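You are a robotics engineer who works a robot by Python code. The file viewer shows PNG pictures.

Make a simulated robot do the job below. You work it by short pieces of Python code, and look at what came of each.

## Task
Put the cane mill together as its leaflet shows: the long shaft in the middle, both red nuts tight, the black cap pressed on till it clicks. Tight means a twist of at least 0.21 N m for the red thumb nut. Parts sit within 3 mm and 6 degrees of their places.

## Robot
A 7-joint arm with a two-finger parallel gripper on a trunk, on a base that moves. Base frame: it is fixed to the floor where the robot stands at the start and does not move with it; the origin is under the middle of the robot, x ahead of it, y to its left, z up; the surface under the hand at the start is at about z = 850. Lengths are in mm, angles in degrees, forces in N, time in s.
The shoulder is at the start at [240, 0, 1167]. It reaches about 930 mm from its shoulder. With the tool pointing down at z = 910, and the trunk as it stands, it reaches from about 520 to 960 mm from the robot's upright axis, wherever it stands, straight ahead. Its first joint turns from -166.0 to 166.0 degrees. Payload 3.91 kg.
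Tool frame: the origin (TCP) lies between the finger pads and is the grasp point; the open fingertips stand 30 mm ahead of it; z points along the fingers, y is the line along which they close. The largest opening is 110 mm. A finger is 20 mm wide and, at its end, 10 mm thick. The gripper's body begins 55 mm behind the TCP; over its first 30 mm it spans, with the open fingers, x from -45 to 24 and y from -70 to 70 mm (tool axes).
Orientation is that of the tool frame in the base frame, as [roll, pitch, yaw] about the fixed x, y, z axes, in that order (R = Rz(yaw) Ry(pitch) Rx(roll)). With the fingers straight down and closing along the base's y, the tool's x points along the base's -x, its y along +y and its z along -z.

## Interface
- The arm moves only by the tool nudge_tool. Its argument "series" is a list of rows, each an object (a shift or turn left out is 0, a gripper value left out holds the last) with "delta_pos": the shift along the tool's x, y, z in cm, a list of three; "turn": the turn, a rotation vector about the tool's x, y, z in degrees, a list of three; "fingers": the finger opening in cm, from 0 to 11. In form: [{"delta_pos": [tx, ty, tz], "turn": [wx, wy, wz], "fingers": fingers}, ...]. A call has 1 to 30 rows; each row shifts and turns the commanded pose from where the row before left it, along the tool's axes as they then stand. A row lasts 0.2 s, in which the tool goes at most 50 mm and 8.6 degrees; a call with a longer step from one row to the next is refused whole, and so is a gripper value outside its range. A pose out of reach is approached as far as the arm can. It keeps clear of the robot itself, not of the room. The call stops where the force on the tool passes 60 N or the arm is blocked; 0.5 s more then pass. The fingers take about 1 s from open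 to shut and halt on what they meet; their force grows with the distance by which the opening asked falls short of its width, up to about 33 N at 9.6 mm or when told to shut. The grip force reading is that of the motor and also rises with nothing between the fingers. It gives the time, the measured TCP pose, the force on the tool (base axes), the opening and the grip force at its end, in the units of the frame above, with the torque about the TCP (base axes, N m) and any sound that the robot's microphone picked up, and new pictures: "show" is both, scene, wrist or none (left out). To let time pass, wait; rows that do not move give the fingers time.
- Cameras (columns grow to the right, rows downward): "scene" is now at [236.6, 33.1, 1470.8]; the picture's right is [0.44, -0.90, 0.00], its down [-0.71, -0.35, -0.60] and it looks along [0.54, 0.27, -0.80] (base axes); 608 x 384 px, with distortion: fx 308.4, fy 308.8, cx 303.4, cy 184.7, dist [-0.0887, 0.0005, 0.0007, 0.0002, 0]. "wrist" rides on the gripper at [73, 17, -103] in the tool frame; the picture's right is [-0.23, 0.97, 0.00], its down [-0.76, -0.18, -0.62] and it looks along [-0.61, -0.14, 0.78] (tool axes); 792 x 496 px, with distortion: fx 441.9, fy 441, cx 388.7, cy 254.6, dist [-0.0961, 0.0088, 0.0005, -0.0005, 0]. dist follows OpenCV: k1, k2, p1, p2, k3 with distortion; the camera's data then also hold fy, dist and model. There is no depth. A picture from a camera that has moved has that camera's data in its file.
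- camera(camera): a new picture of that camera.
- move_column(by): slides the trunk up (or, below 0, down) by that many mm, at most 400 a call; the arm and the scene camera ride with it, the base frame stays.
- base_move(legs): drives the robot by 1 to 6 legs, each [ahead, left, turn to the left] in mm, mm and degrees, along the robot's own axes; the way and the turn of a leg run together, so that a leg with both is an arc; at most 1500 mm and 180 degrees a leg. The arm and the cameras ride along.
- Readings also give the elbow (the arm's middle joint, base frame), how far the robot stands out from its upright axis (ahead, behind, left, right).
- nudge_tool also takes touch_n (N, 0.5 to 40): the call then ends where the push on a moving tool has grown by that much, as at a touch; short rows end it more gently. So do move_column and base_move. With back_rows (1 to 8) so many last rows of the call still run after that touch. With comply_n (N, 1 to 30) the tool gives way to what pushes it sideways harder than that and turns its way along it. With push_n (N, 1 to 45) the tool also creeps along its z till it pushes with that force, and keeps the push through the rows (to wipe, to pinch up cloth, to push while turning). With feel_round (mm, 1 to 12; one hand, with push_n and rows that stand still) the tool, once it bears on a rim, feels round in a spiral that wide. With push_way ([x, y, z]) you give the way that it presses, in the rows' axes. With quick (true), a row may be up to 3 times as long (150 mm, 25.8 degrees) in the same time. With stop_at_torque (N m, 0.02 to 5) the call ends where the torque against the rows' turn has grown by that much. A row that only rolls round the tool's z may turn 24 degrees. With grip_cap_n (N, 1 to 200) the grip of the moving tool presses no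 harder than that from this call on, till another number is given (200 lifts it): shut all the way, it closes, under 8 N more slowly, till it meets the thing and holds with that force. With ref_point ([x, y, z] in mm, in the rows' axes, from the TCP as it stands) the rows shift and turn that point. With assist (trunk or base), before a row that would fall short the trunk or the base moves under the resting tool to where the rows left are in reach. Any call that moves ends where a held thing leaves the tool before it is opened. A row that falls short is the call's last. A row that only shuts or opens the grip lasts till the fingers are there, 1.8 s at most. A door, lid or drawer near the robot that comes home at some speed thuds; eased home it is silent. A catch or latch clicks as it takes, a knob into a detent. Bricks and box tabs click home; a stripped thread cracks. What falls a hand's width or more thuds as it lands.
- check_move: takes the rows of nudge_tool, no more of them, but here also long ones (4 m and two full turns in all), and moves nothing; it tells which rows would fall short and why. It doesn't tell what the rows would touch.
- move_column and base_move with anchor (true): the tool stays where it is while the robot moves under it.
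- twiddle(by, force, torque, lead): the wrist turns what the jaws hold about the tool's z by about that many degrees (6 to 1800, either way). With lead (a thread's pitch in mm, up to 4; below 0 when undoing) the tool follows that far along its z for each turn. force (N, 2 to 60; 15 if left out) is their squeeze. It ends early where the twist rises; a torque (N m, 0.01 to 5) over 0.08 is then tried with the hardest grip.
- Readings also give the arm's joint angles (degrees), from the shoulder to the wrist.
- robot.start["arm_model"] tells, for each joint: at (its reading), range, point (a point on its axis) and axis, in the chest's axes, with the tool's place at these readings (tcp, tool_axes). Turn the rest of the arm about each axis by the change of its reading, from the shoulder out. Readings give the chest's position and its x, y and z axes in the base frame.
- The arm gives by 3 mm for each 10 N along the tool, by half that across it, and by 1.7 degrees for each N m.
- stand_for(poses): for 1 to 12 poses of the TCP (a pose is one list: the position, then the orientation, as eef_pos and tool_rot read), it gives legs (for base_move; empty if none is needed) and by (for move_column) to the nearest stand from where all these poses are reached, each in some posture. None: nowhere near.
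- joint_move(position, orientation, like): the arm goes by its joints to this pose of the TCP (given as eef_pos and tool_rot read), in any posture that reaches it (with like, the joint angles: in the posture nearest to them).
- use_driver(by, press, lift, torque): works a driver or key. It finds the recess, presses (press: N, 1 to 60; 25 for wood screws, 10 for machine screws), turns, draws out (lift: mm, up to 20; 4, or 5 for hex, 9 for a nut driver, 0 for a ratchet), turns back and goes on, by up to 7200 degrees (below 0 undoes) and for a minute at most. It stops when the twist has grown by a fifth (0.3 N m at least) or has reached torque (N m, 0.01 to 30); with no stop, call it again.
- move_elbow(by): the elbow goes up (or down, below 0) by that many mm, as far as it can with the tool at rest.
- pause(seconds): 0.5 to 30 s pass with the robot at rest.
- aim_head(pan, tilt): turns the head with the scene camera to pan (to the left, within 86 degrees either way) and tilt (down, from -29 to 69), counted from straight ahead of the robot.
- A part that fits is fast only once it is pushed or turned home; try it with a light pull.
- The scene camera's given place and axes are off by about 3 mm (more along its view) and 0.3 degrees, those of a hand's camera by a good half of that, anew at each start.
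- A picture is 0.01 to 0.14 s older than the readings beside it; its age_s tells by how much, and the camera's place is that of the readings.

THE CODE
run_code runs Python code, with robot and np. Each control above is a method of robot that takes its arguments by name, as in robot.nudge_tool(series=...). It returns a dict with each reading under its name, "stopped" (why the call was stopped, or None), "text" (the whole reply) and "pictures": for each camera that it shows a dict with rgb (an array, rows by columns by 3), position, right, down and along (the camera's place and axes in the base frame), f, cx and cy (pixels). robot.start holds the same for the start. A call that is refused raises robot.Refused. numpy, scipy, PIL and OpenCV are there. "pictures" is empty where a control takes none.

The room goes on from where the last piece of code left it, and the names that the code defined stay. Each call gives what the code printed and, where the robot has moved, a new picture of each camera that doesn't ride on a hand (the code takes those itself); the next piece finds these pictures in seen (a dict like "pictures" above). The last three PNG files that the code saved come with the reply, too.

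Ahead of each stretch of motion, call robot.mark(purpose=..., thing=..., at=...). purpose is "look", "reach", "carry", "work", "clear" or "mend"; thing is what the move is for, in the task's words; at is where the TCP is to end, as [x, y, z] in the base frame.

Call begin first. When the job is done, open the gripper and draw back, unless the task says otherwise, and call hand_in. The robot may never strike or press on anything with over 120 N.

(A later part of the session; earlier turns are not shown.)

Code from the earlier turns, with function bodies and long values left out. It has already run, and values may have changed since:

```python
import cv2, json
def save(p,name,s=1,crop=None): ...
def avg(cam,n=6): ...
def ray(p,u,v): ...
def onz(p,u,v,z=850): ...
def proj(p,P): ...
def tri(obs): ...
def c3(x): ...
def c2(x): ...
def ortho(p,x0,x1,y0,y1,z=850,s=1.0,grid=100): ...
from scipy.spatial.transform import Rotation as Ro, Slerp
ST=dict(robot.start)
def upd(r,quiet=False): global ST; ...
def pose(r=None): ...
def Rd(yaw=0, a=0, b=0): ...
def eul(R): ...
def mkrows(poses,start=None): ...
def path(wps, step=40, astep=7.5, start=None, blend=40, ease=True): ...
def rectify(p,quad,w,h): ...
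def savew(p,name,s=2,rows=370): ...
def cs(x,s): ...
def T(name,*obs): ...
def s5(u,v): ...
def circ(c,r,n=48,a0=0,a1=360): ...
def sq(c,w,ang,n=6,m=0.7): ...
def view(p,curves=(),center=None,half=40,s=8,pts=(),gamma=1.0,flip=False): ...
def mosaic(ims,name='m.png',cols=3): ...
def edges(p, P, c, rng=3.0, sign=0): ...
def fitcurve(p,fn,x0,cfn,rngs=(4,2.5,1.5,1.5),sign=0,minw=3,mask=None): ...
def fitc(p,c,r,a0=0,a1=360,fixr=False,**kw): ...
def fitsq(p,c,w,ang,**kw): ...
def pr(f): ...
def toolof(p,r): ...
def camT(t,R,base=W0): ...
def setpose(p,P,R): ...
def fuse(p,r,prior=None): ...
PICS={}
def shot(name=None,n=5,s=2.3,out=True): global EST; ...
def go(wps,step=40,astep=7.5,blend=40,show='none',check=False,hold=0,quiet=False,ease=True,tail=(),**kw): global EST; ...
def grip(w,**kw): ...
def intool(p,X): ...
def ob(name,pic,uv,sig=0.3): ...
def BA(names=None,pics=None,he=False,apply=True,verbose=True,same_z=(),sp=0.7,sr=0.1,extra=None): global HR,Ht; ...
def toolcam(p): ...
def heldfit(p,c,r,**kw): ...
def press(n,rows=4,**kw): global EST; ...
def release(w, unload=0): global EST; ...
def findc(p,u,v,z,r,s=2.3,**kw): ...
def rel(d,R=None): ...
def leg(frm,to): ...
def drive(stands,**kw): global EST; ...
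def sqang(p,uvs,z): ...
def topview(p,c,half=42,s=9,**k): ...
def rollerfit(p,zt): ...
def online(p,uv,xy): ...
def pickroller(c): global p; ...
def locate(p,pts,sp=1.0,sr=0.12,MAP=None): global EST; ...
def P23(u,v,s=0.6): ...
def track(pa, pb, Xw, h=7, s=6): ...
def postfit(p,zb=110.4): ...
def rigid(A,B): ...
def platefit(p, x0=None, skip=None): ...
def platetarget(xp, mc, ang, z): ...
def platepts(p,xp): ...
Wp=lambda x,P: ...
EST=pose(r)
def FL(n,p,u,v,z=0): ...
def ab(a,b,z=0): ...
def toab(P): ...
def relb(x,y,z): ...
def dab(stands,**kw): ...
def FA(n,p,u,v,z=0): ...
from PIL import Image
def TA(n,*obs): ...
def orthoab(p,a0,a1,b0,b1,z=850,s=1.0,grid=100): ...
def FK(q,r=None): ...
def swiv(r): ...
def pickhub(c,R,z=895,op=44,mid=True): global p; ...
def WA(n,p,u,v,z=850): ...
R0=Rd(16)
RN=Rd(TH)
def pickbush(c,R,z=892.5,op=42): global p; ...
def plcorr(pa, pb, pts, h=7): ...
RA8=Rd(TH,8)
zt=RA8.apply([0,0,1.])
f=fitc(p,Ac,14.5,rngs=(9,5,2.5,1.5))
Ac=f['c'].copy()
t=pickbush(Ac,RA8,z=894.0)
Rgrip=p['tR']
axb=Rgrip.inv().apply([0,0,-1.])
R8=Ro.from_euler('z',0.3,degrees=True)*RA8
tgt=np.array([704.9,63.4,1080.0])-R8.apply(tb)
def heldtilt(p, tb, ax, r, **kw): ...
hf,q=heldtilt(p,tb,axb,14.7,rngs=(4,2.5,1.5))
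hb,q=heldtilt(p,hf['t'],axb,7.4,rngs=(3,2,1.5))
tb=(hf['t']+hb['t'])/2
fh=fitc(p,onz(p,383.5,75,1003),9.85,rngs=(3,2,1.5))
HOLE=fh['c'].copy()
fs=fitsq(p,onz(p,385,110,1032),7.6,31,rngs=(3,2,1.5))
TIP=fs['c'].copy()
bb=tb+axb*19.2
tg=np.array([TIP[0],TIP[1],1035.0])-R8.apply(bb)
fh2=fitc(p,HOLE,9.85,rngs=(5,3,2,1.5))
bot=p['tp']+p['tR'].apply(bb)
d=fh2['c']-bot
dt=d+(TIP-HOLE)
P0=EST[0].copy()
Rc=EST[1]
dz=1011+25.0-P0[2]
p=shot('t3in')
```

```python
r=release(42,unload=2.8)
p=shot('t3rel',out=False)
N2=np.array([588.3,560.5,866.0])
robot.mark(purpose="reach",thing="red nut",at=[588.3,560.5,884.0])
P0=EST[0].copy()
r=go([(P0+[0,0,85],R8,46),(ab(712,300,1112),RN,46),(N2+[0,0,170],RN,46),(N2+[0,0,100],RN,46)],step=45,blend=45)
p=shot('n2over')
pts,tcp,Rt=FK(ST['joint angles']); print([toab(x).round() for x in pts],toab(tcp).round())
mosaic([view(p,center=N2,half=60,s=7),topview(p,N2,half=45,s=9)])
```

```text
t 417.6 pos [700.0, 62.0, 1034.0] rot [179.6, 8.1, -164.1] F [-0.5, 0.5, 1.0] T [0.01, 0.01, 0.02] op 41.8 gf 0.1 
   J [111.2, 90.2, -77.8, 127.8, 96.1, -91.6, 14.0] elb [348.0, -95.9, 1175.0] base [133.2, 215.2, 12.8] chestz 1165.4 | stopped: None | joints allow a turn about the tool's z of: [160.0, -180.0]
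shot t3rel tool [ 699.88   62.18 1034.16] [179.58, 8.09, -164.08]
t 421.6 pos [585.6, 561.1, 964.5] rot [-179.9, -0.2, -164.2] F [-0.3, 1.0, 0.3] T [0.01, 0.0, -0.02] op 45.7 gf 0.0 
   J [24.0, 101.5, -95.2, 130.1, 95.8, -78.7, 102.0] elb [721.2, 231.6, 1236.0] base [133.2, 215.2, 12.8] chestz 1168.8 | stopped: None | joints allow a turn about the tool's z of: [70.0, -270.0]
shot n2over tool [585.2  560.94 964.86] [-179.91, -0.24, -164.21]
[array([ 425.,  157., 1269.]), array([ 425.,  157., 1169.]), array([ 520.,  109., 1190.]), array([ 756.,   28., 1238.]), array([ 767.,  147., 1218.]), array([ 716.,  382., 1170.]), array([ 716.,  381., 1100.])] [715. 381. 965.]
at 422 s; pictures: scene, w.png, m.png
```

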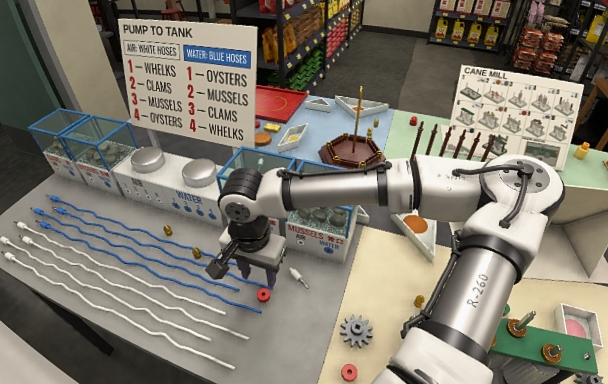

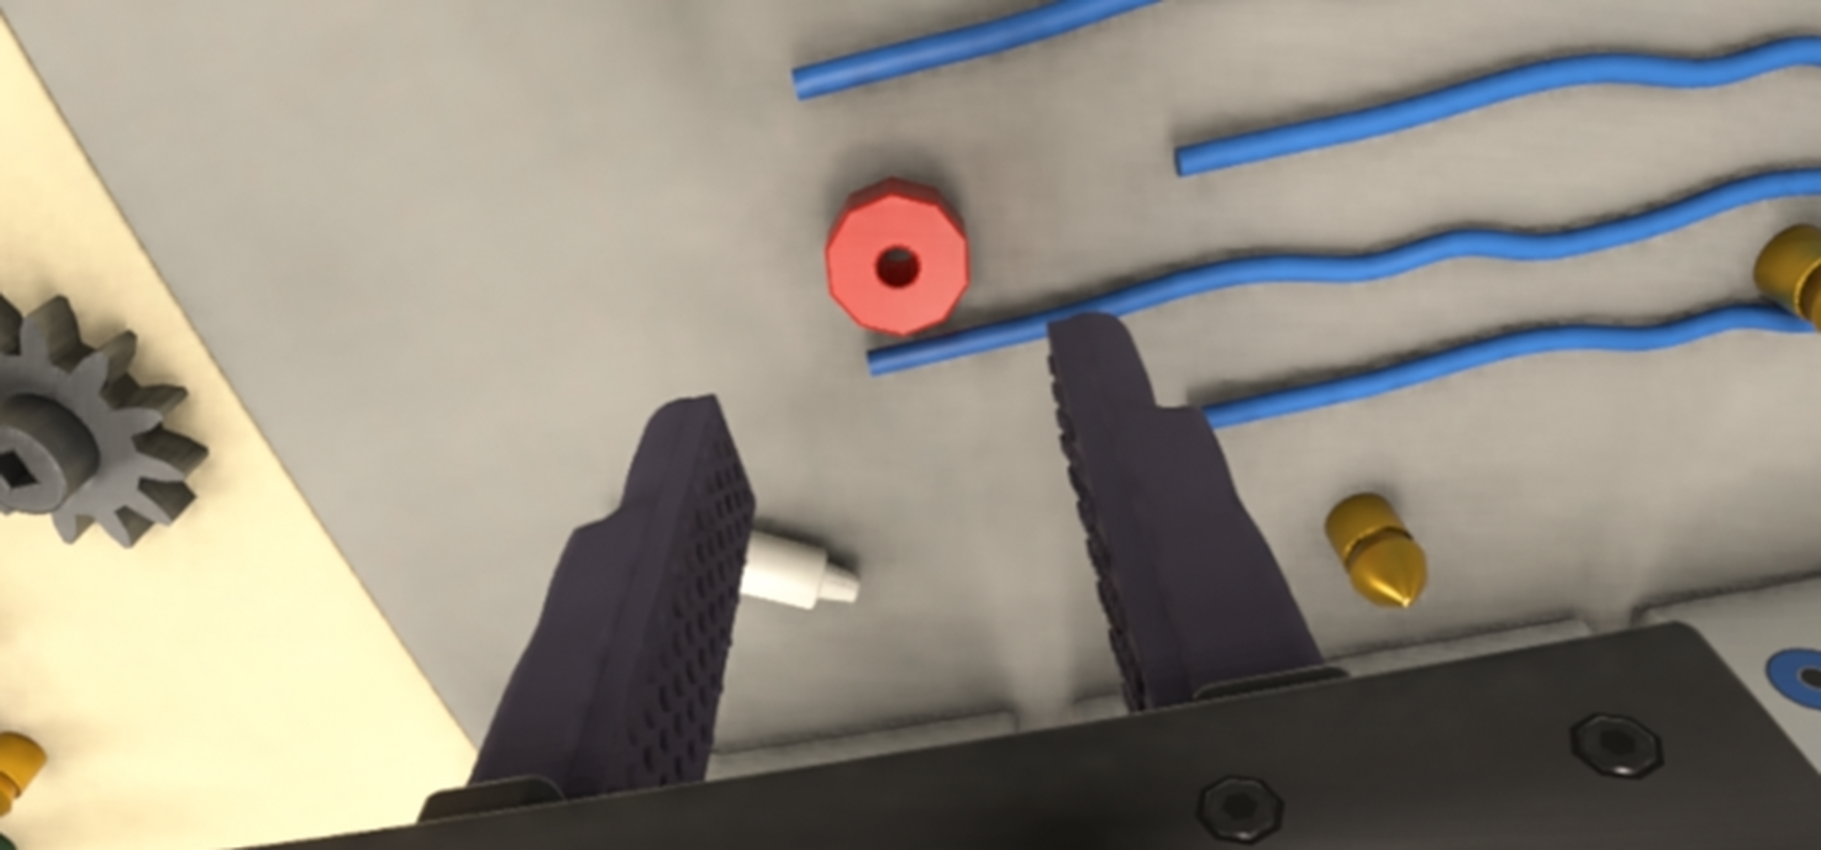

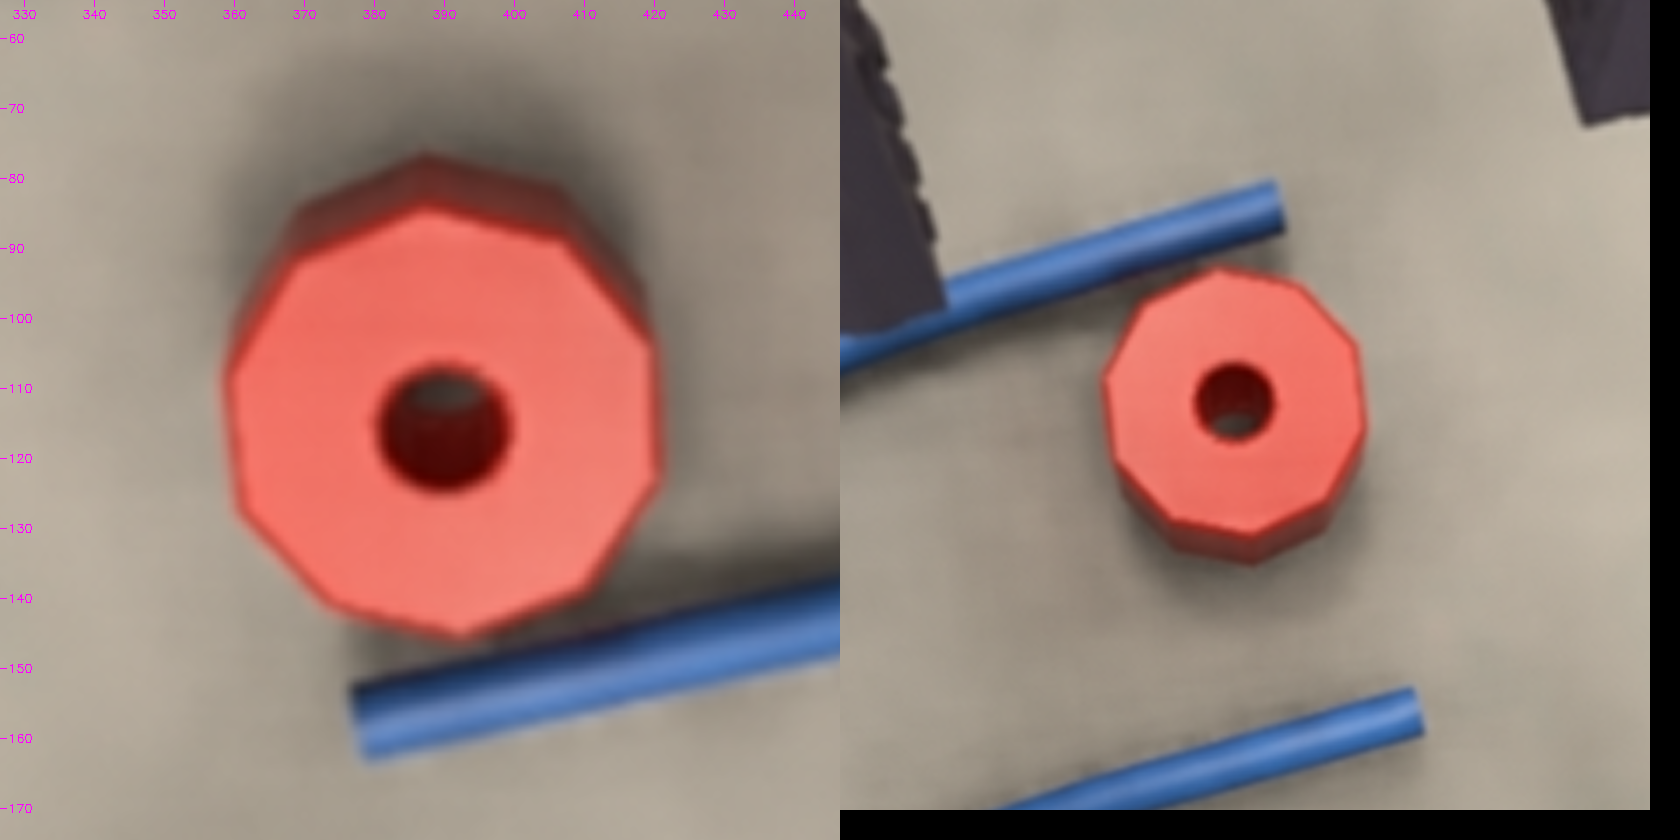

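```python
c0=proj(p,N2); u0,v0=int(round(c0[0]-60)),int(round(c0[1]-60))
px=lambda x,y:(u0+(x+.5)/7-.5,v0+(y+.5)/7-.5)
V=[(427,207),(563,243),(652,347),(658,478),(585,590),(460,636),(330,605),(238,512),(226,380),(298,262)]
b0=onz(p,*px(427,153),850); b1=onz(p,*px(562,188),850)
for z in (860,861,862,863,864,866):
    Q=np.array([onz(p,*px(*v),z) for v in V]); c=Q.mean(0); a=np.degrees(np.arctan2(*(Q-c)[:,[1,0]].T))
    print(z,c.round(2),np.linalg.norm(Q-c,axis=1).mean().round(2),(a%36).round(1),(Q[0]-b0).round(2)[:2],(Q[1]-b1).round(2)[:2])
f=fitc(p,onz(p,*px(444,428),862),4.4,rngs=(3,2,1.5)); pr(f)
```

```text
860 [590.94 561.82 860.  ] 15.28 [6.9 7.3 7.4 7.7 7.1 7.1 6.8 7.2 7.2 6.5] [0.66 0.07] [ 0.67 -0.2 ]
861 [590.56 561.81 861.  ] 15.21 [6.9 7.3 7.4 7.7 7.1 7.1 6.8 7.2 7.2 6.5] [0.35 0.06] [ 0.35 -0.26]
862 [590.18 561.79 862.  ] 15.14 [6.9 7.3 7.4 7.7 7.1 7.1 6.8 7.2 7.2 6.5] [0.05 0.05] [ 0.04 -0.31]
863 [589.8  561.77 863.  ] 15.06 [6.9 7.3 7.4 7.7 7.1 7.1 6.8 7.2 7.2 6.5] [-0.26  0.04] [-0.27 -0.37]
864 [589.42 561.75 864.  ] 14.99 [6.9 7.3 7.4 7.7 7.1 7.1 6.8 7.2 7.2 6.5] [-0.56  0.03] [-0.59 -0.42]
866 [588.66 561.71 866.  ] 14.84 [6.9 7.3 7.4 7.7 7.1 7.1 6.8 7.2 7.2 6.5] [-1.17  0.01] [-1.22 -0.53]
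{'c': [590.12, 561.78, 862.0], 'r': 4.54, 'res': 0.02, 'n': 48, 'uv': [389.96, 115.87]}
at 422 s; pictures: none, as the robot has not moved
```

```python
N2=f['c'].copy(); RNut=Rd(7.1)
def picknut(c,R,z=883.0,op=44):
    global p
    r=go([([c[0],c[1],z+28],R,op),([c[0],c[1],z],None,op)],step=25,blend=10)
    p=shot('pre',out=False)
    best=None
    for d in ([0,0],[2,0],[-2,0],[0,2],[0,-2]):
        c0=p['tp']+p['tR'].apply([d[0],d[1],21]); c0[2]=862
        f=fitc(p,c0,4.5,rngs=(5,3,2,1.5)); sc=f['n']-20*abs(f['r']-4.5)-20*f['res']
        if best is None or sc>best[0]: best=(sc,f)
    f=best[1]; pr(f); t=intool(p,f['c']); print(t)
    if not(np.abs(t[:2]).max()<3.5 and f['n']>35 and abs(f['r']-4.5)<0.5):
        savew(p,'w.png',2.3); raise Exception('nut not between the fingers')
    r=grip(0); assert 25<r['opening']<30
    return t
t=picknut(N2,RNut); tn=np.array([t[0],-0.2,t[2]])
tgt=np.array([733.0,3.7,0])-R0.apply(tn*[1,1,0])
robot.mark(purpose="carry",thing="red nut",at=[float(tgt[0]),float(tgt[1]),1045.0])
r=go([(N2+[0,0,255],RNut),([tgt[0],tgt[1],1125],R0),([tgt[0],tgt[1],1080],R0)],step=45,blend=50)
p=shot('n2rod')
hn,q=heldfit(p,tn,4.5,rngs=(4,2.5,1.5)); print(hn['t'],hn['r'],hn['n'])
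Image.fromarray(view(p,[circ([733,3.7,1012],3.2)],center=(390,160),half=(70,90),s=6)).save('a.png')
```

```text
t 423.1 pos [591.5, 561.1, 881.7] rot [-179.8, 0.2, -173.0] F [-0.1, -1.2, 0.8] T [-0.03, 0.0, 0.01] op 44.1 gf 0.1 
   J [22.0, 95.6, -106.9, 127.9, 83.8, -73.4, 111.9] elb [728.5, 245.3, 1197.7] base [133.2, 215.2, 12.8] chestz 1169.2 | stopped: None | joints allow a turn about the tool's z of: [60.0, -280.0]
shot pre tool [591.29 560.79 882.32] [-179.87, 0.14, -172.99]
{'c': [591.08, 561.75, 862.0], 'r': 4.46, 'res': 0.23, 'n': 46, 'uv': [390.99, 194.71]}
[ 0.1434291   1.02733013 20.31667616]
t 424.1 pos [591.6, 561.1, 881.9] rot [-179.8, 0.2, -173.0] F [0.1, -0.6, 0.5] T [-0.01, 0.0, 0.0] op 26.7 gf 32.6 
   J [22.0, 95.6, -106.9, 127.9, 83.8, -73.4, 111.9] elb [728.5, 245.3, 1197.7] base [133.2, 215.2, 12.8] chestz 1169.2 | stopped: None | mean force: [-0.08, -0.08, 0.0] joints allow a turn about the tool's z of: [60.0, -280.0]
t 428.8 pos [732.6, 4.7, 1083.4] rot [-179.9, 0.4, -163.9] F [0.2, -0.5, -0.8] T [0.01, -0.02, -0.02] op 26.7 gf 33.1 
   J [104.9, 98.7, -77.7, 111.0, 102.4, -97.9, 4.7] elb [387.1, -87.8, 1228.0] base [133.2, 215.2, 12.8] chestz 1166.4 | stopped: None | joints allow a turn about the tool's z of: [130.0, -170.0]
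shot n2rod tool [ 732.7     4.47 1083.46] [-179.87, 0.32, -163.91]
[ 7.24007029e-03 -6.67483046e-01  2.03166762e+01] 4.387661118171518 48
at 429 s; pictures: scene, w.png, a.png
```

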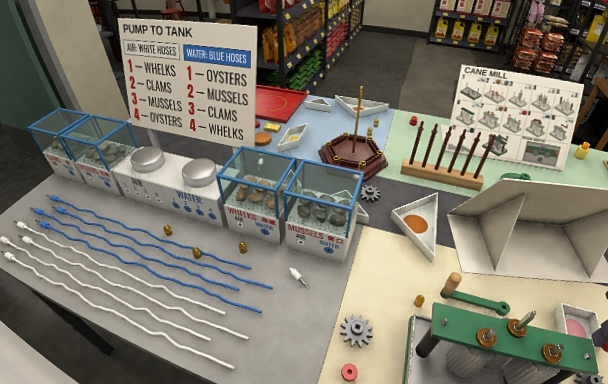

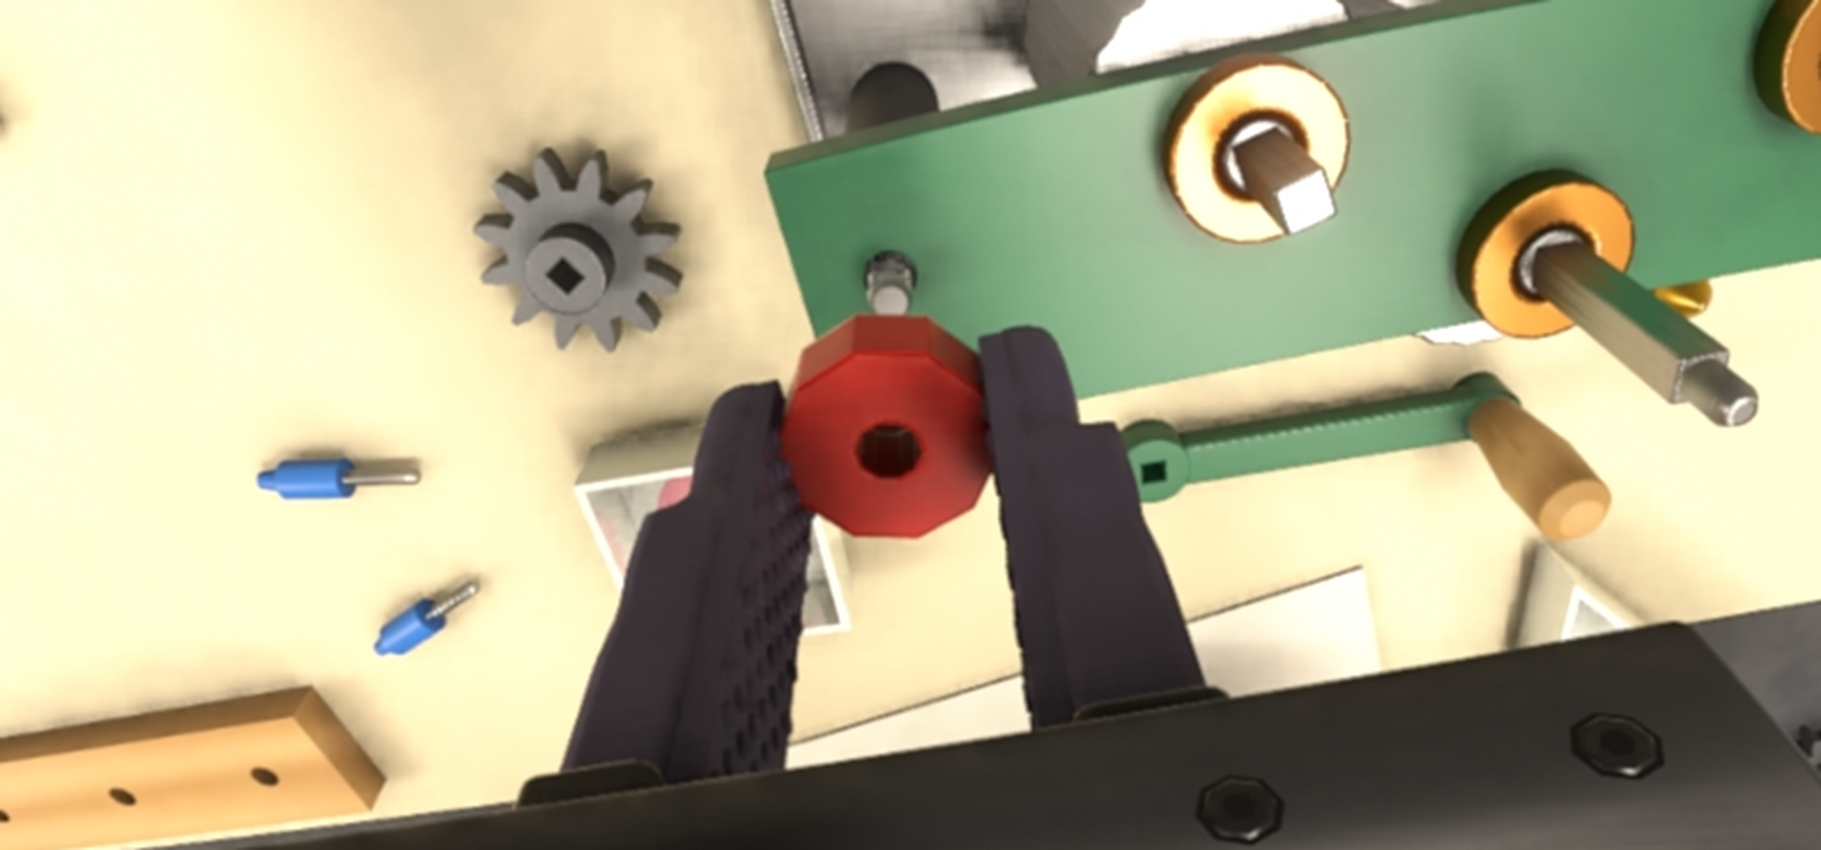

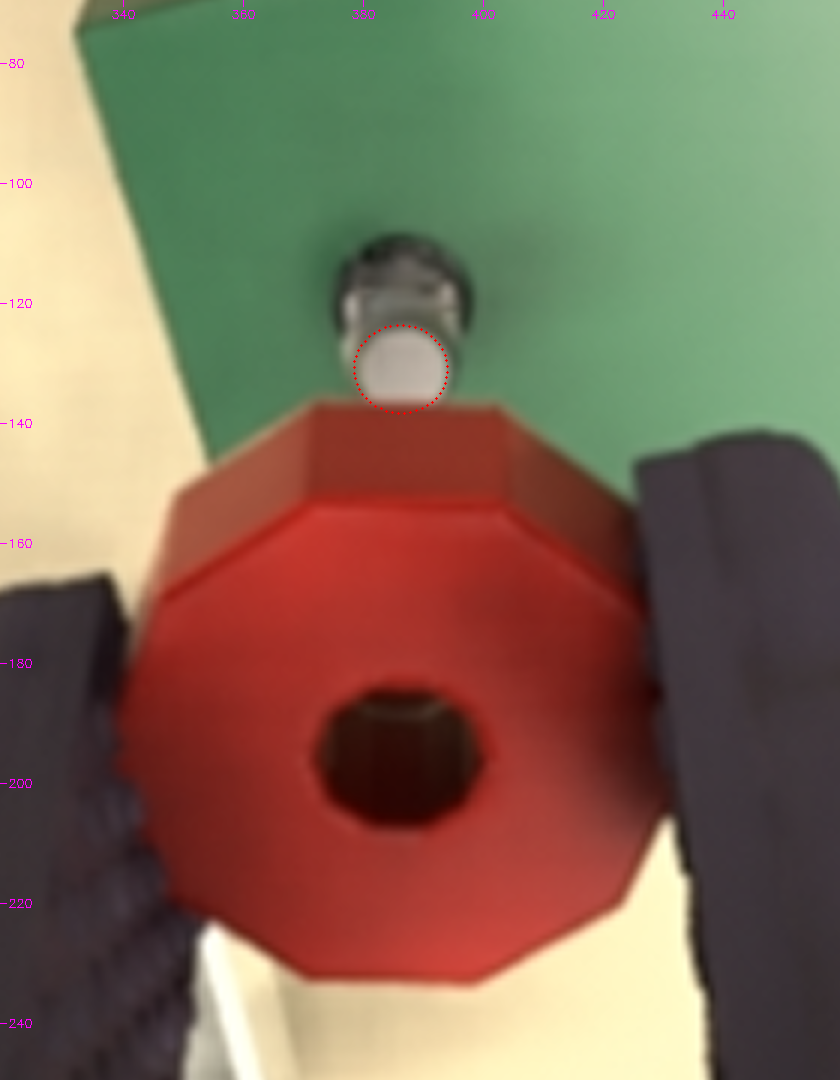

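```python
tn=hn['t'].copy()
fr=fitc(p,[733,3.7,1012],3.1,a0=100,a1=290,rngs=(2.5,1.5)); pr(fr)
ROD=fr['c'].copy()
fb=findc(p,1259,153,1011,14.6,rngs=(4,2,1.5)); fm=findc(p,1553,259,1011,14.6,rngs=(4,2,1.5))
CR=onz(p,332.3,74.8,1003); print(CR)
pOver=p; MAPR={'bR':fb['c'],'bM':fm['c'],'cr':CR}
tg=np.array([ROD[0],ROD[1],1015.0])-R0.apply(tn+[0,0,12])
r=go([(tg,R0)],step=14)
p=shot('n2low')
fb2=fitc(p,fb['c'],14.6,rngs=(4,2,1.5)); fm2=fitc(p,fm['c'],14.6,rngs=(4,2,1.5)); pr(fb2); pr(fm2)
uvc,m,dd=track(pOver,p,CR,h=5); print(m,dd)
locate(p,{'bR':fb2['uv'],'bM':fm2['uv'],'cr':uvc},MAP=MAPR)
bot=p['tp']+p['tR'].apply(tn+[0,0,12]); d=ROD-bot; print('rod-bottom',d.round(2))
```

```text
{'c': [733.09, 3.97, 1012.0], 'r': 3.01, 'res': 0.04, 'n': 48, 'uv': [386.96, 131.35]}
{'c': [703.5, 64.18, 1011.0], 'r': 14.47, 'res': 0.23, 'n': 44, 'uv': [547.62, 67.68]}
{'c': [717.42, 123.48, 1011.0], 'r': 14.77, 'res': 0.26, 'n': 42, 'uv': [674.43, 114.77]}
[ 713.7586451   -18.98372561 1003.        ]
t 430.0 pos [732.3, 4.7, 1045.7] rot [179.9, -0.2, -164.1] F [-1.3, -0.3, 0.0] T [-0.03, 0.0, 0.0] op 26.7 gf 32.4 
   J [105.1, 96.5, -81.7, 112.4, 99.2, -95.3, 5.0] elb [388.1, -92.6, 1215.7] base [133.2, 215.2, 12.8] chestz 1168.5 | stopped: None | joints allow a turn about the tool's z of: [170.0, -170.0]
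shot n2low tool [ 732.85    4.79 1046.4 ] [179.93, -0.19, -164.05]
{'c': [703.86, 64.05, 1011.0], 'r': 14.38, 'res': 0.23, 'n': 41, 'uv': [578.99, 102.16]}
{'c': [717.71, 122.94, 1011.0], 'r': 14.73, 'res': 0.22, 'n': 40, 'uv': [723.32, 155.07]}
0.989479660987854 [-0.19345757  0.16646151  0.        ]
locate [-0.28 -0.01  0.62 -0.01 -0.01  0.12] {'bR': [-0.1, -0.5], 'bM': [0.2, -0.0], 'cr': [-0.0, 0.6]}
rod-bottom [ 0.46 -0.17 -2.71]
at 430 s; pictures: scene, w.png
```

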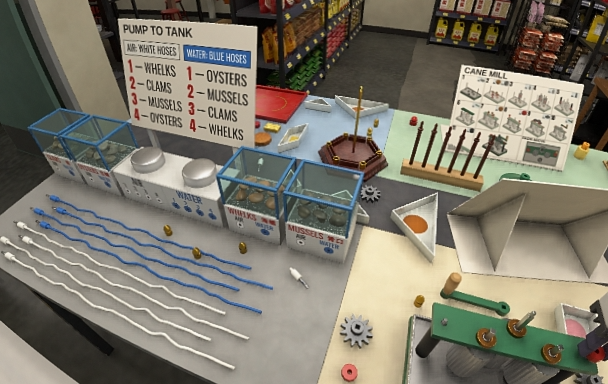

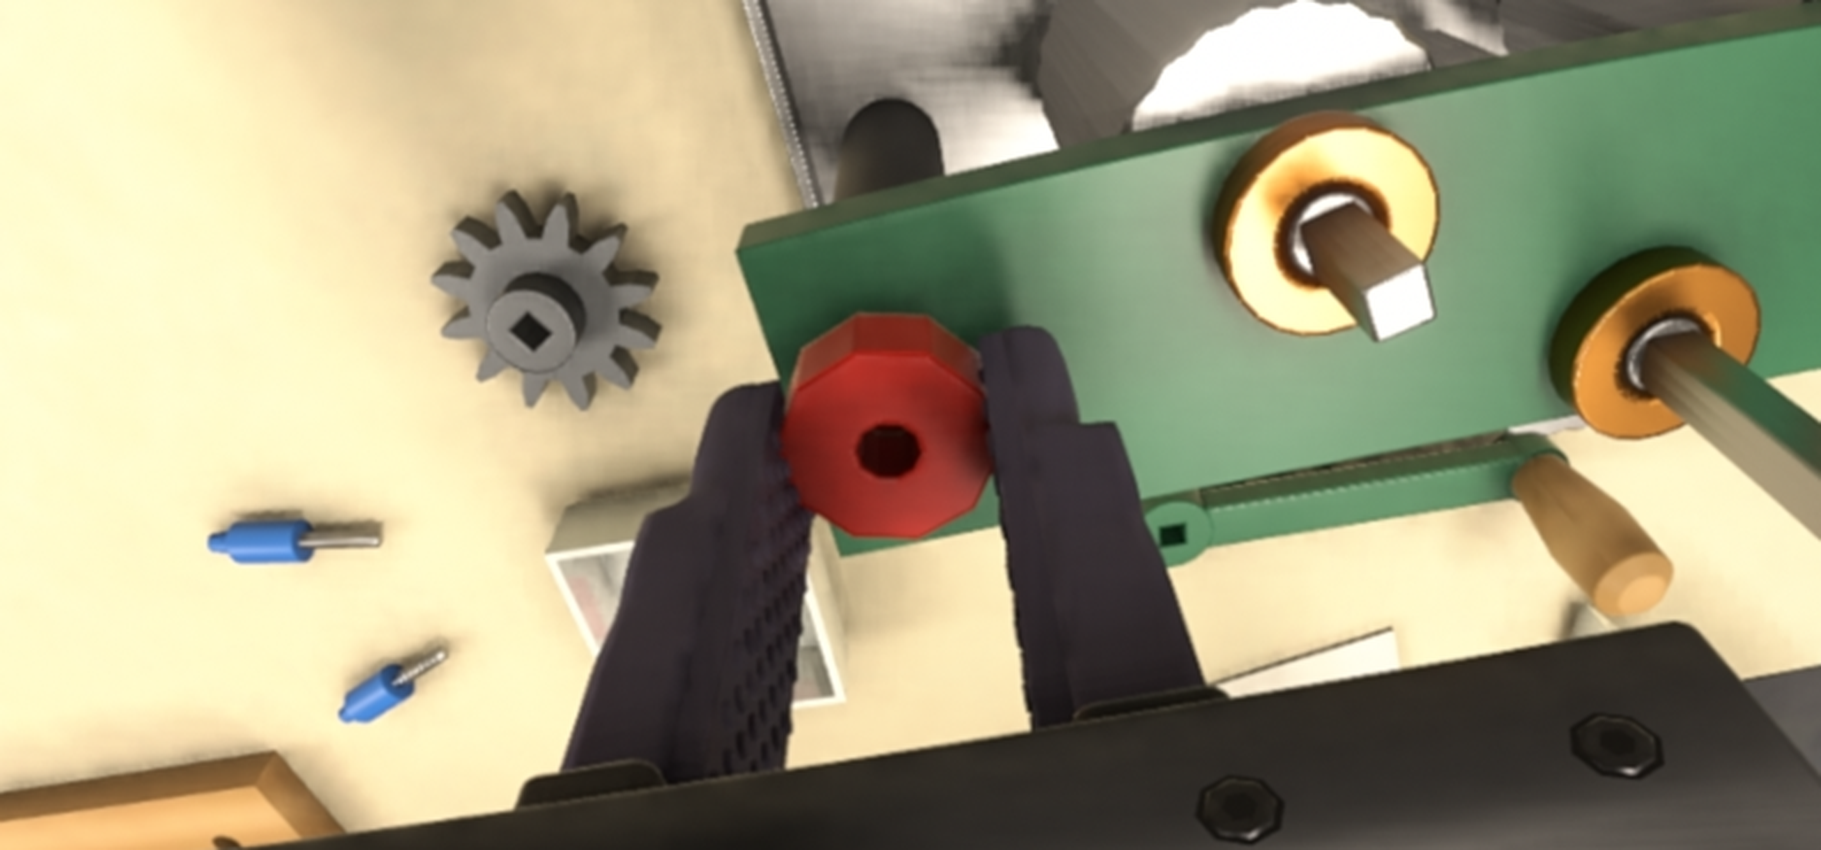

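```python
P0=EST[0].copy(); Rc=EST[1]
r=go([(P0+[0.4,-0.15,-2],Rc),(P0+[0.4,-0.15,-11],Rc)],step=1.8,blend=0,ease=False,touch_n=5)
p=shot('n2on')
def nutloc(p):
    fb2=fitc(p,MAPR['bR'],14.6,rngs=(4,2,1.5)); fm2=fitc(p,MAPR['bM'],14.6,rngs=(4,2,1.5))
    uvc,m,dd=track(pOver,p,MAPR['cr'],h=5)
    locate(p,{'bR':fb2['uv'],'bM':fm2['uv'],'cr':uvc},MAP=MAPR)
nutloc(p)
hn,q=heldfit(p,tn,4.5,rngs=(4,2.5,1.5)); print(hn['t'],hn['r'],hn['n'])
bot=p['tp']+p['tR'].apply(hn['t']+[0,0,12]); print('nut bottom',bot.round(2),'rod',ROD.round(2))
```

```text
t 431.2 pos [733.6, 4.8, 1043.8] rot [179.9, -0.2, -164.1] F [-0.2, 0.3, 0.7] T [0.03, -0.02, -0.01] op 26.7 gf 32.9 
   J [105.1, 96.3, -81.8, 112.3, 99.0, -95.3, 4.9] elb [390.0, -90.8, 1211.9] base [133.2, 215.2, 12.8] chestz 1168.4 | stopped: stopped in row 4: the force on the tool changed by as much as was asked; the commanded pose now lies on the row's line, as far along as the tool got | joints allow a turn about the tool's z of: [170.0, -170.0] stopped in row 4: the force on the tool changed by as much as was asked; the commanded pose now lies on the row's line, as far along as the tool got
shot n2on tool [ 733.19    4.19 1044.38] [179.96, -0.22, -164.04]
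locate [-0.13 -0.13  1.09 -0.01 -0.01  0.09] {'bR': [-0.0, -0.5], 'bM': [0.1, 0.1], 'cr': [-0.1, 0.5]}
[ 5.19763185e-03 -6.83200186e-01  2.03166762e+01] 4.373969692770045 48
nut bottom [ 733.12    3.39 1013.16] rod [ 733.09    3.97 1012.  ]
at 431 s; pictures: scene, w.png
```

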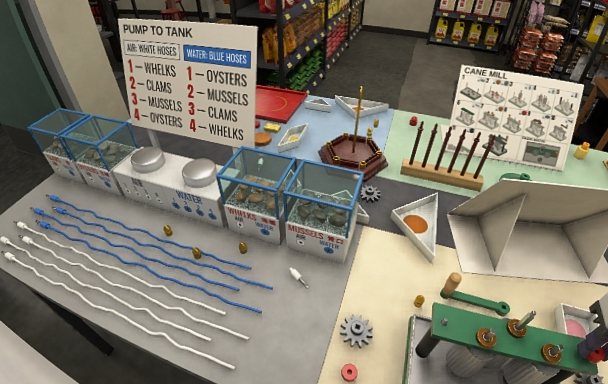

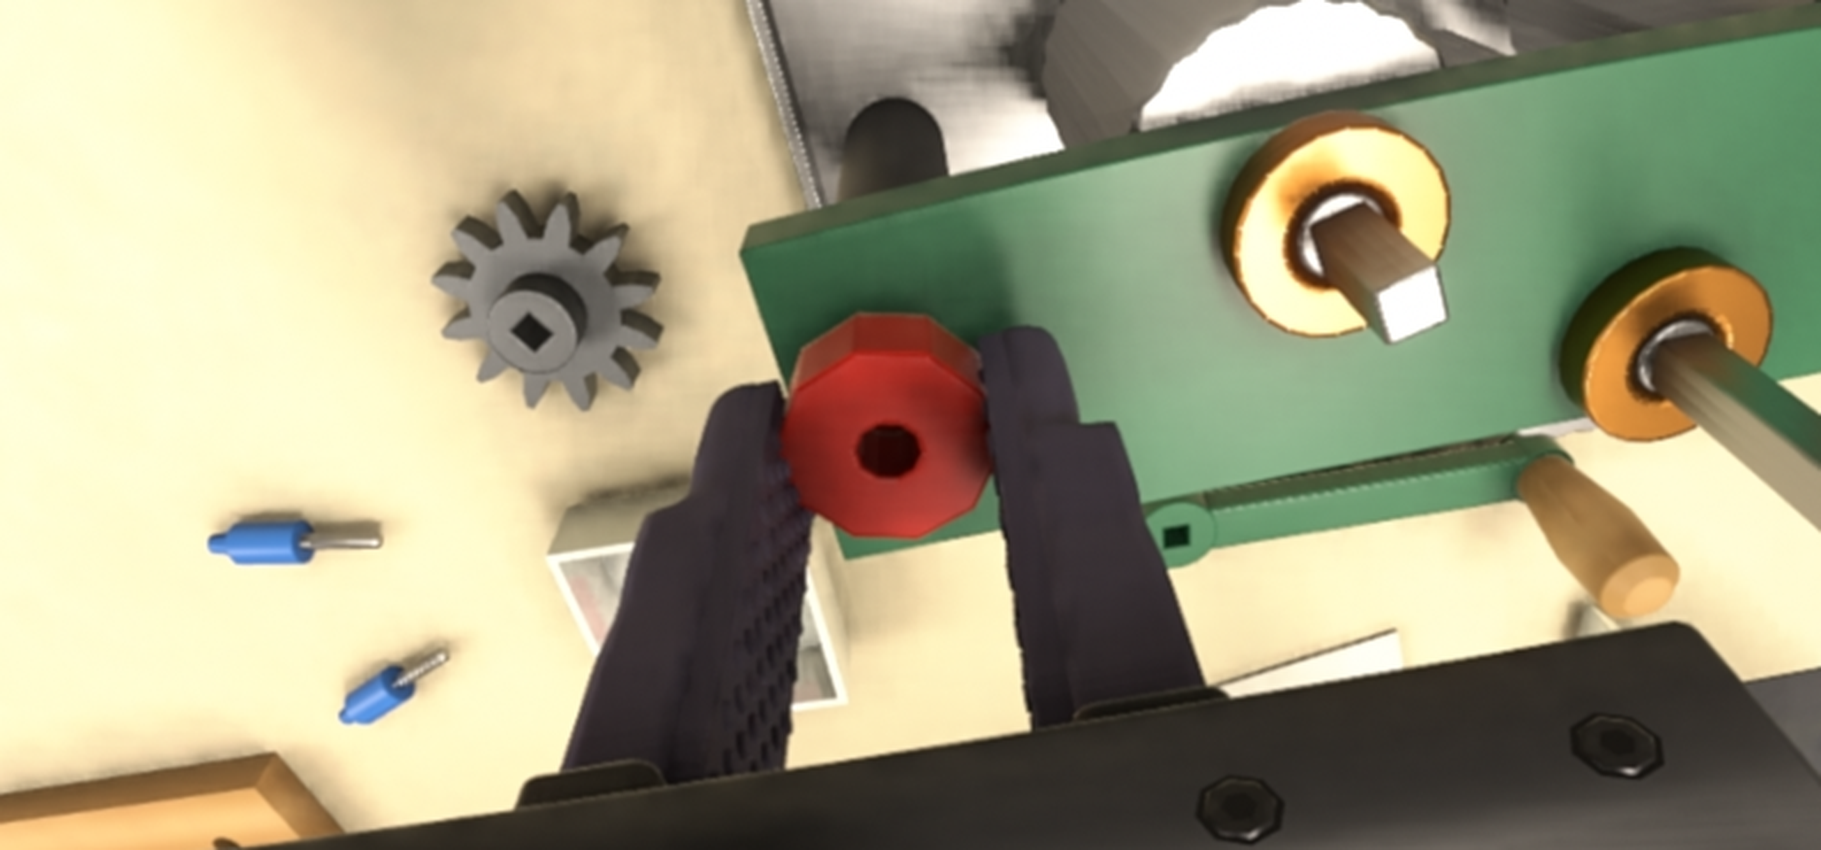

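```python
robot.mark(purpose="work",thing="red nut",at=[733.1,4.3,1035.5])
rows=[{'delta_pos':[0,0.04,0]},{'delta_pos':[0,0,0]},{'delta_pos':[0,0,0]}]+[{'turn':[0,0,20.]} for i in range(8)]
r=upd(robot.nudge_tool(series=rows,push_n=5,stop_at_torque=0.15,show='none')); EST=pose(r)
p=shot('n2t1')
```

```text
t 433.9 pos [731.9, 3.1, 1039.1] rot [-179.9, 0.4, 35.8] F [-7.2, -4.1, 5.3] T [0.01, -0.01, 0.05] op 26.7 gf 32.4 
   J [105.5, 99.3, -84.7, 112.5, 100.6, -91.7, 164.6] elb [384.9, -89.5, 1231.3] base [133.1, 215.2, 12.8] chestz 1166.3 | stopped: None | joints allow a turn about the tool's z of: [10.0, -330.0]
shot n2t1 tool [ 732.45    3.89 1039.59] [-179.9, 0.39, 35.78]
at 434 s; pictures: scene, w.png
```

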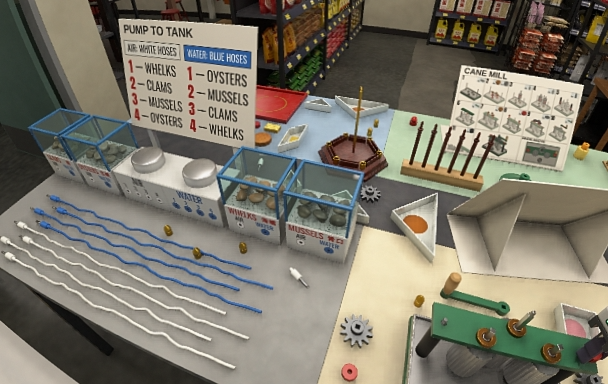

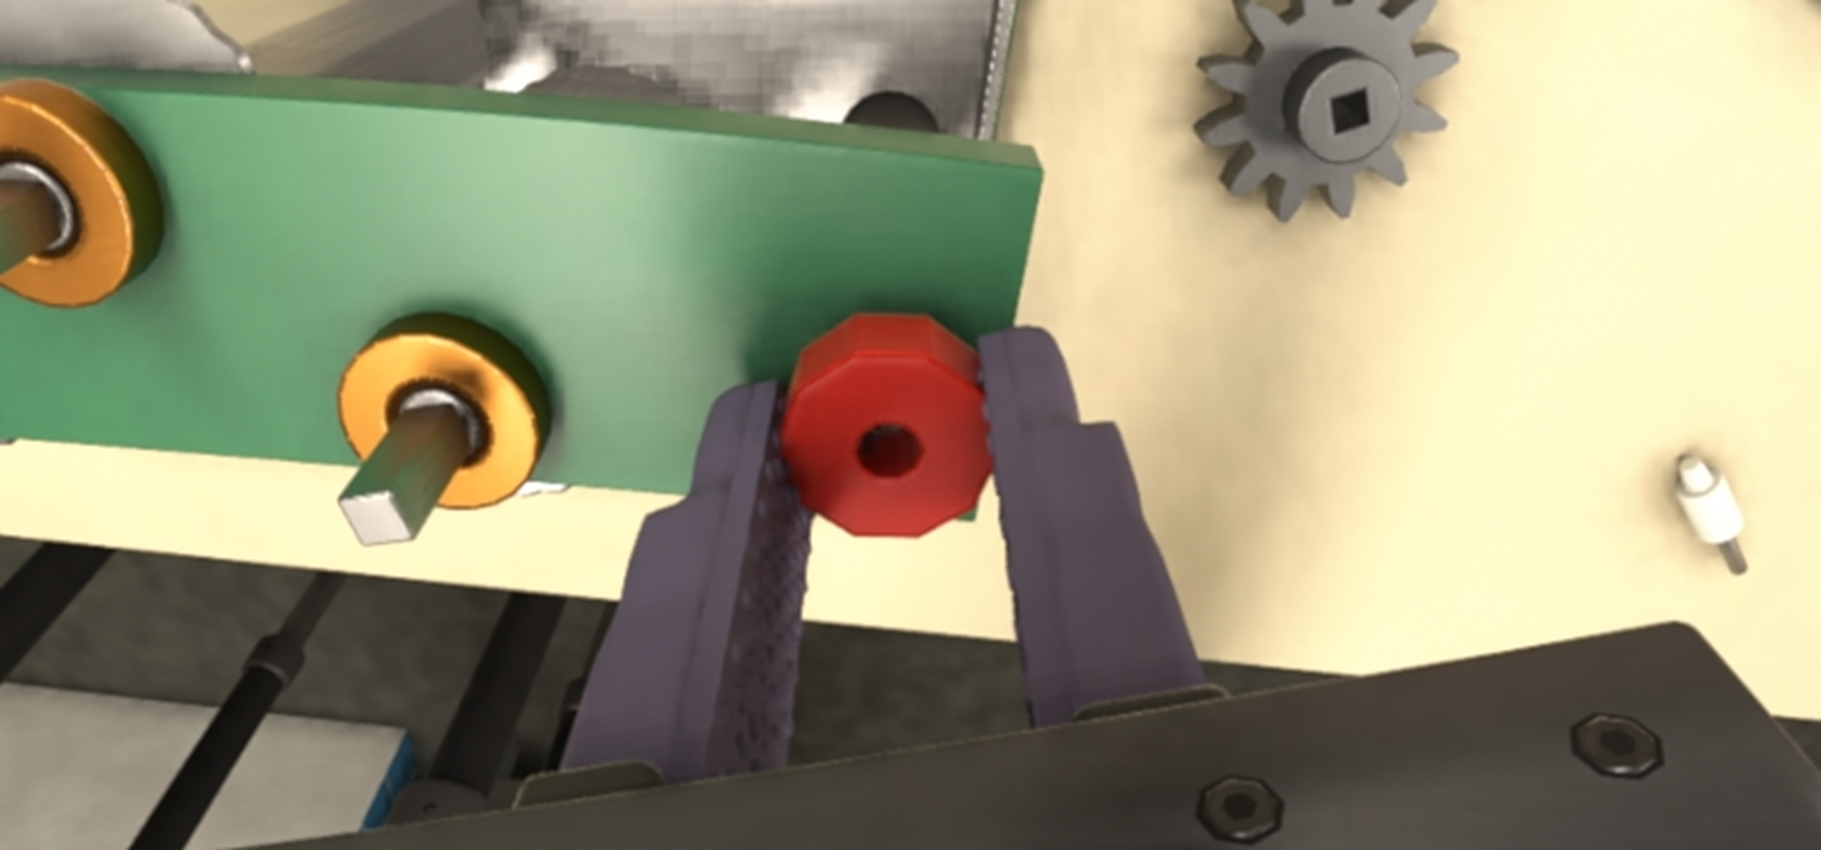

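```python
dl=EST[1].inv().apply([-0.75,-0.45,1.0])/10
r=upd(robot.nudge_tool(series=[{'delta_pos':[float(x) for x in dl]}],show='none'))
r=upd(robot.twiddle(by=1200,force=20,torque=0.3,lead=1.8)); EST=pose(r)
print(r['text'])
p=shot('n2t2')
```

```text
t 434.3 pos [731.9, 3.1, 1039.1] rot [-179.9, 0.5, 35.6] F [-5.8, -2.2, 2.4] T [-0.07, 0.03, 0.03] op 26.7 gf 33.0 
   J [105.6, 99.4, -84.7, 112.6, 100.6, -91.7, 164.6] elb [384.5, -88.5, 1229.9] base [133.3, 215.2, 12.8] chestz 1167.8 | stopped: None | joints allow a turn about the tool's z of: [10.0, -330.0]
t 500.5 pos [734.5, 5.0, 1036.6] rot [-180.0, -0.6, 45.9] F [1.3, 0.0, -0.4] T [0.06, -0.02, 0.0] op 42.1 gf 0.1 
   J [100.2, 75.4, -68.0, 112.6, 84.5, -115.0, 155.6] elb [418.6, -86.2, 1089.8] base [133.2, 215.2, 12.8] chestz 1168.0 | stopped: None | mean force: [-0.12, -0.07, 0.07] fingers rolled: 1070.0 strokes: 7
clock: 500.5
eef_pos: [734.5, 5.0, 1036.6]
tool_rot: [-180.0, -0.6, 45.9]
wrist_force: [1.3, 0.0, -0.4]
mean force: [-0.12, -0.07, 0.07]
ft_torque: [0.06, -0.02, 0.0]
opening: 42.1
grip_force: 0.1
joint angles: [100.2, 75.4, -68.0, 112.6, 84.5, -115.0, 155.6]
elbow: [418.6, -86.2, 1089.8]
trunk travel left (down, up): [-683.0, 0.0]
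robot x, y, heading: [133.2, 215.2, 12.8]
stands out: [635.0, 340.0, 340.0, 422.0]
chest position: [268.9, 244.3, 1168.0]
chest axes: [[0.9749, 0.2225, 0.0], [-0.2225, 0.9749, 0.0], [0.0, 0.0, 1.0]]
head pan, tilt: [22.0, 42.0]
fingers rolled: 1070.0
strokes: 7
shot n2t2 tool [ 735.03    5.43 1037.1 ] [-179.92, -0.69, 45.84]
at 501 s; pictures: scene, w.png
```

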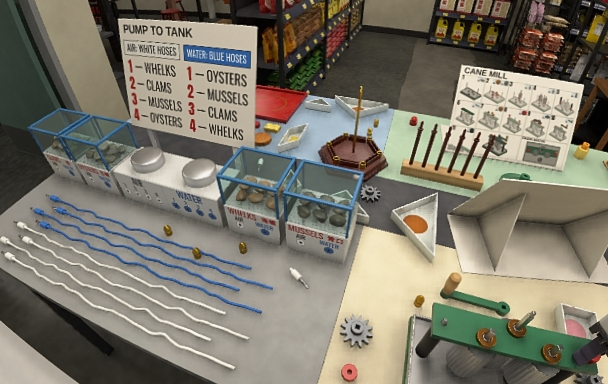

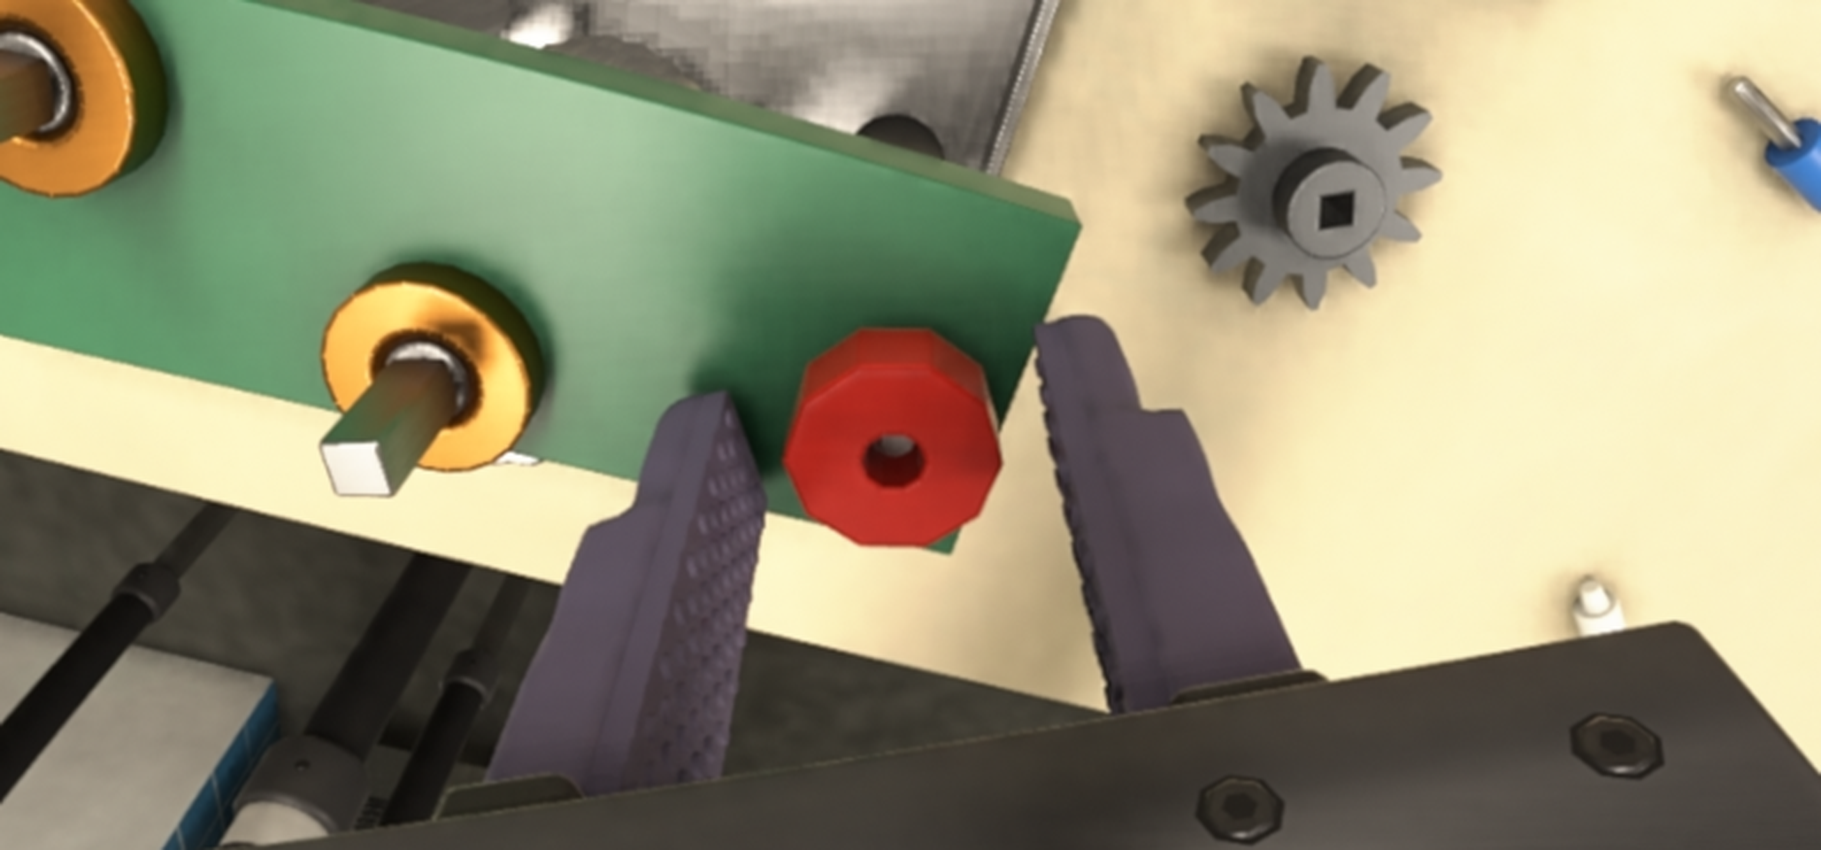

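```python
def corner(p,u,v,s=2.3,w=5):
    g=cv2.cvtColor(p['rgb'],cv2.COLOR_RGB2GRAY).astype(np.float32)
    c=np.array([[[cs(u,s),cs(v,s)]]],np.float32)
    return c[0,0].astype(float)
def deca(c,r,ang,n=4):
    out=[]
    for k in range(10):
        a0=np.radians(ang+36*k); a1=np.radians(ang+36*k+36)
        A=np.array([np.cos(a0),np.sin(a0),0])*r; B=np.array([np.cos(a1),np.sin(a1),0])*r
        for s_ in np.linspace(0.2,0.8,n): out.append(np.array(c)+A*(1-s_)+B*s_)
    return np.array(out)
def nutfit(p,c,ang):
    z=c[2]; x,res,n,e=fitcurve(p,lambda x:deca([x[0],x[1],z],x[2],x[3]),[c[0],c[1],15.1,ang],lambda x:[x[0],x[1],z],rngs=(4,2.5,1.5))
    return dict(c=np.array([x[0],x[1],z]),r=x[2],ang=x[3],res=res,n=n)
for nm,(cu,cv_),(fu,fv),(bu,bv) in [('n2t1',(1043,172),(975,520),(437,420)),('n2t2',(1082,225),(951,554),(424,374))]:
    q=PICS[nm]
    print(nm,'back corner',onz(q,cs(cu,2.3),cs(cv_,2.3),1003).round(2),'front corner',onz(q,cs(fu,2.3),cs(fv,2.3),1003).round(2))
    f=findc(q,bu,bv,1011,14.6,rngs=(4,2,1.5))
q=PICS['n2on']; print('n2on back corner',onz(q,cs(847,2.3),cs(560,2.3),1003).round(2),'front',MAPR['cr'].round(2),MAPR['bR'].round(2))
for nm,uv,z in [('n2t1',(889,451),1019.3),('n2t2',(894,460),1017)]:
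    q=PICS[nm]
    for zz in (z-2,z,z+2):
        f=fitc(q,onz(q,cs(uv[0],2.3),cs(uv[1],2.3),zz),4.4,rngs=(3,2,1.5)); print(nm,zz,f['c'].round(2),round(f['r'],2))
mosaic([view(PICS['n2t1'],center=(388,190),half=60,s=7),view(PICS['n2t2'],center=(388,190),half=60,s=7)])
```

```text
n2t1 back corner [ 770.69   -1.65 1003.  ] front corner [ 716.08  -17.56 1003.  ]
{'c': [705.98, 65.31, 1011.0], 'r': 14.72, 'res': 0.32, 'n': 37, 'uv': [191.06, 185.68]}
n2t2 back corner [ 7.7172e+02 -9.9000e-01  1.0030e+03] front corner [ 717.    -17.35 1003.  ]
{'c': [706.62, 65.47, 1011.0], 'r': 14.39, 'res': 0.44, 'n': 36, 'uv': [184.99, 165.28]}
n2on back corner [ 768.88   -2.29 1003.  ] front [ 713.76  -18.98 1003.  ] [ 703.5    64.18 1011.  ]
n2t1 1017.3 [ 730.82    3.79 1017.3 ] 4.45
n2t1 1019.3 [ 731.96    4.26 1019.3 ] 4.38
n2t1 1021.3 [ 733.09    4.71 1021.3 ] 4.31
n2t2 1015 [ 732.81    3.98 1015.  ] 4.35
n2t2 1017 [ 733.82    4.63 1017.  ] 4.28
n2t2 1019 [ 734.83    5.27 1019.  ] 4.21
at 501 s; pictures: m.png
```

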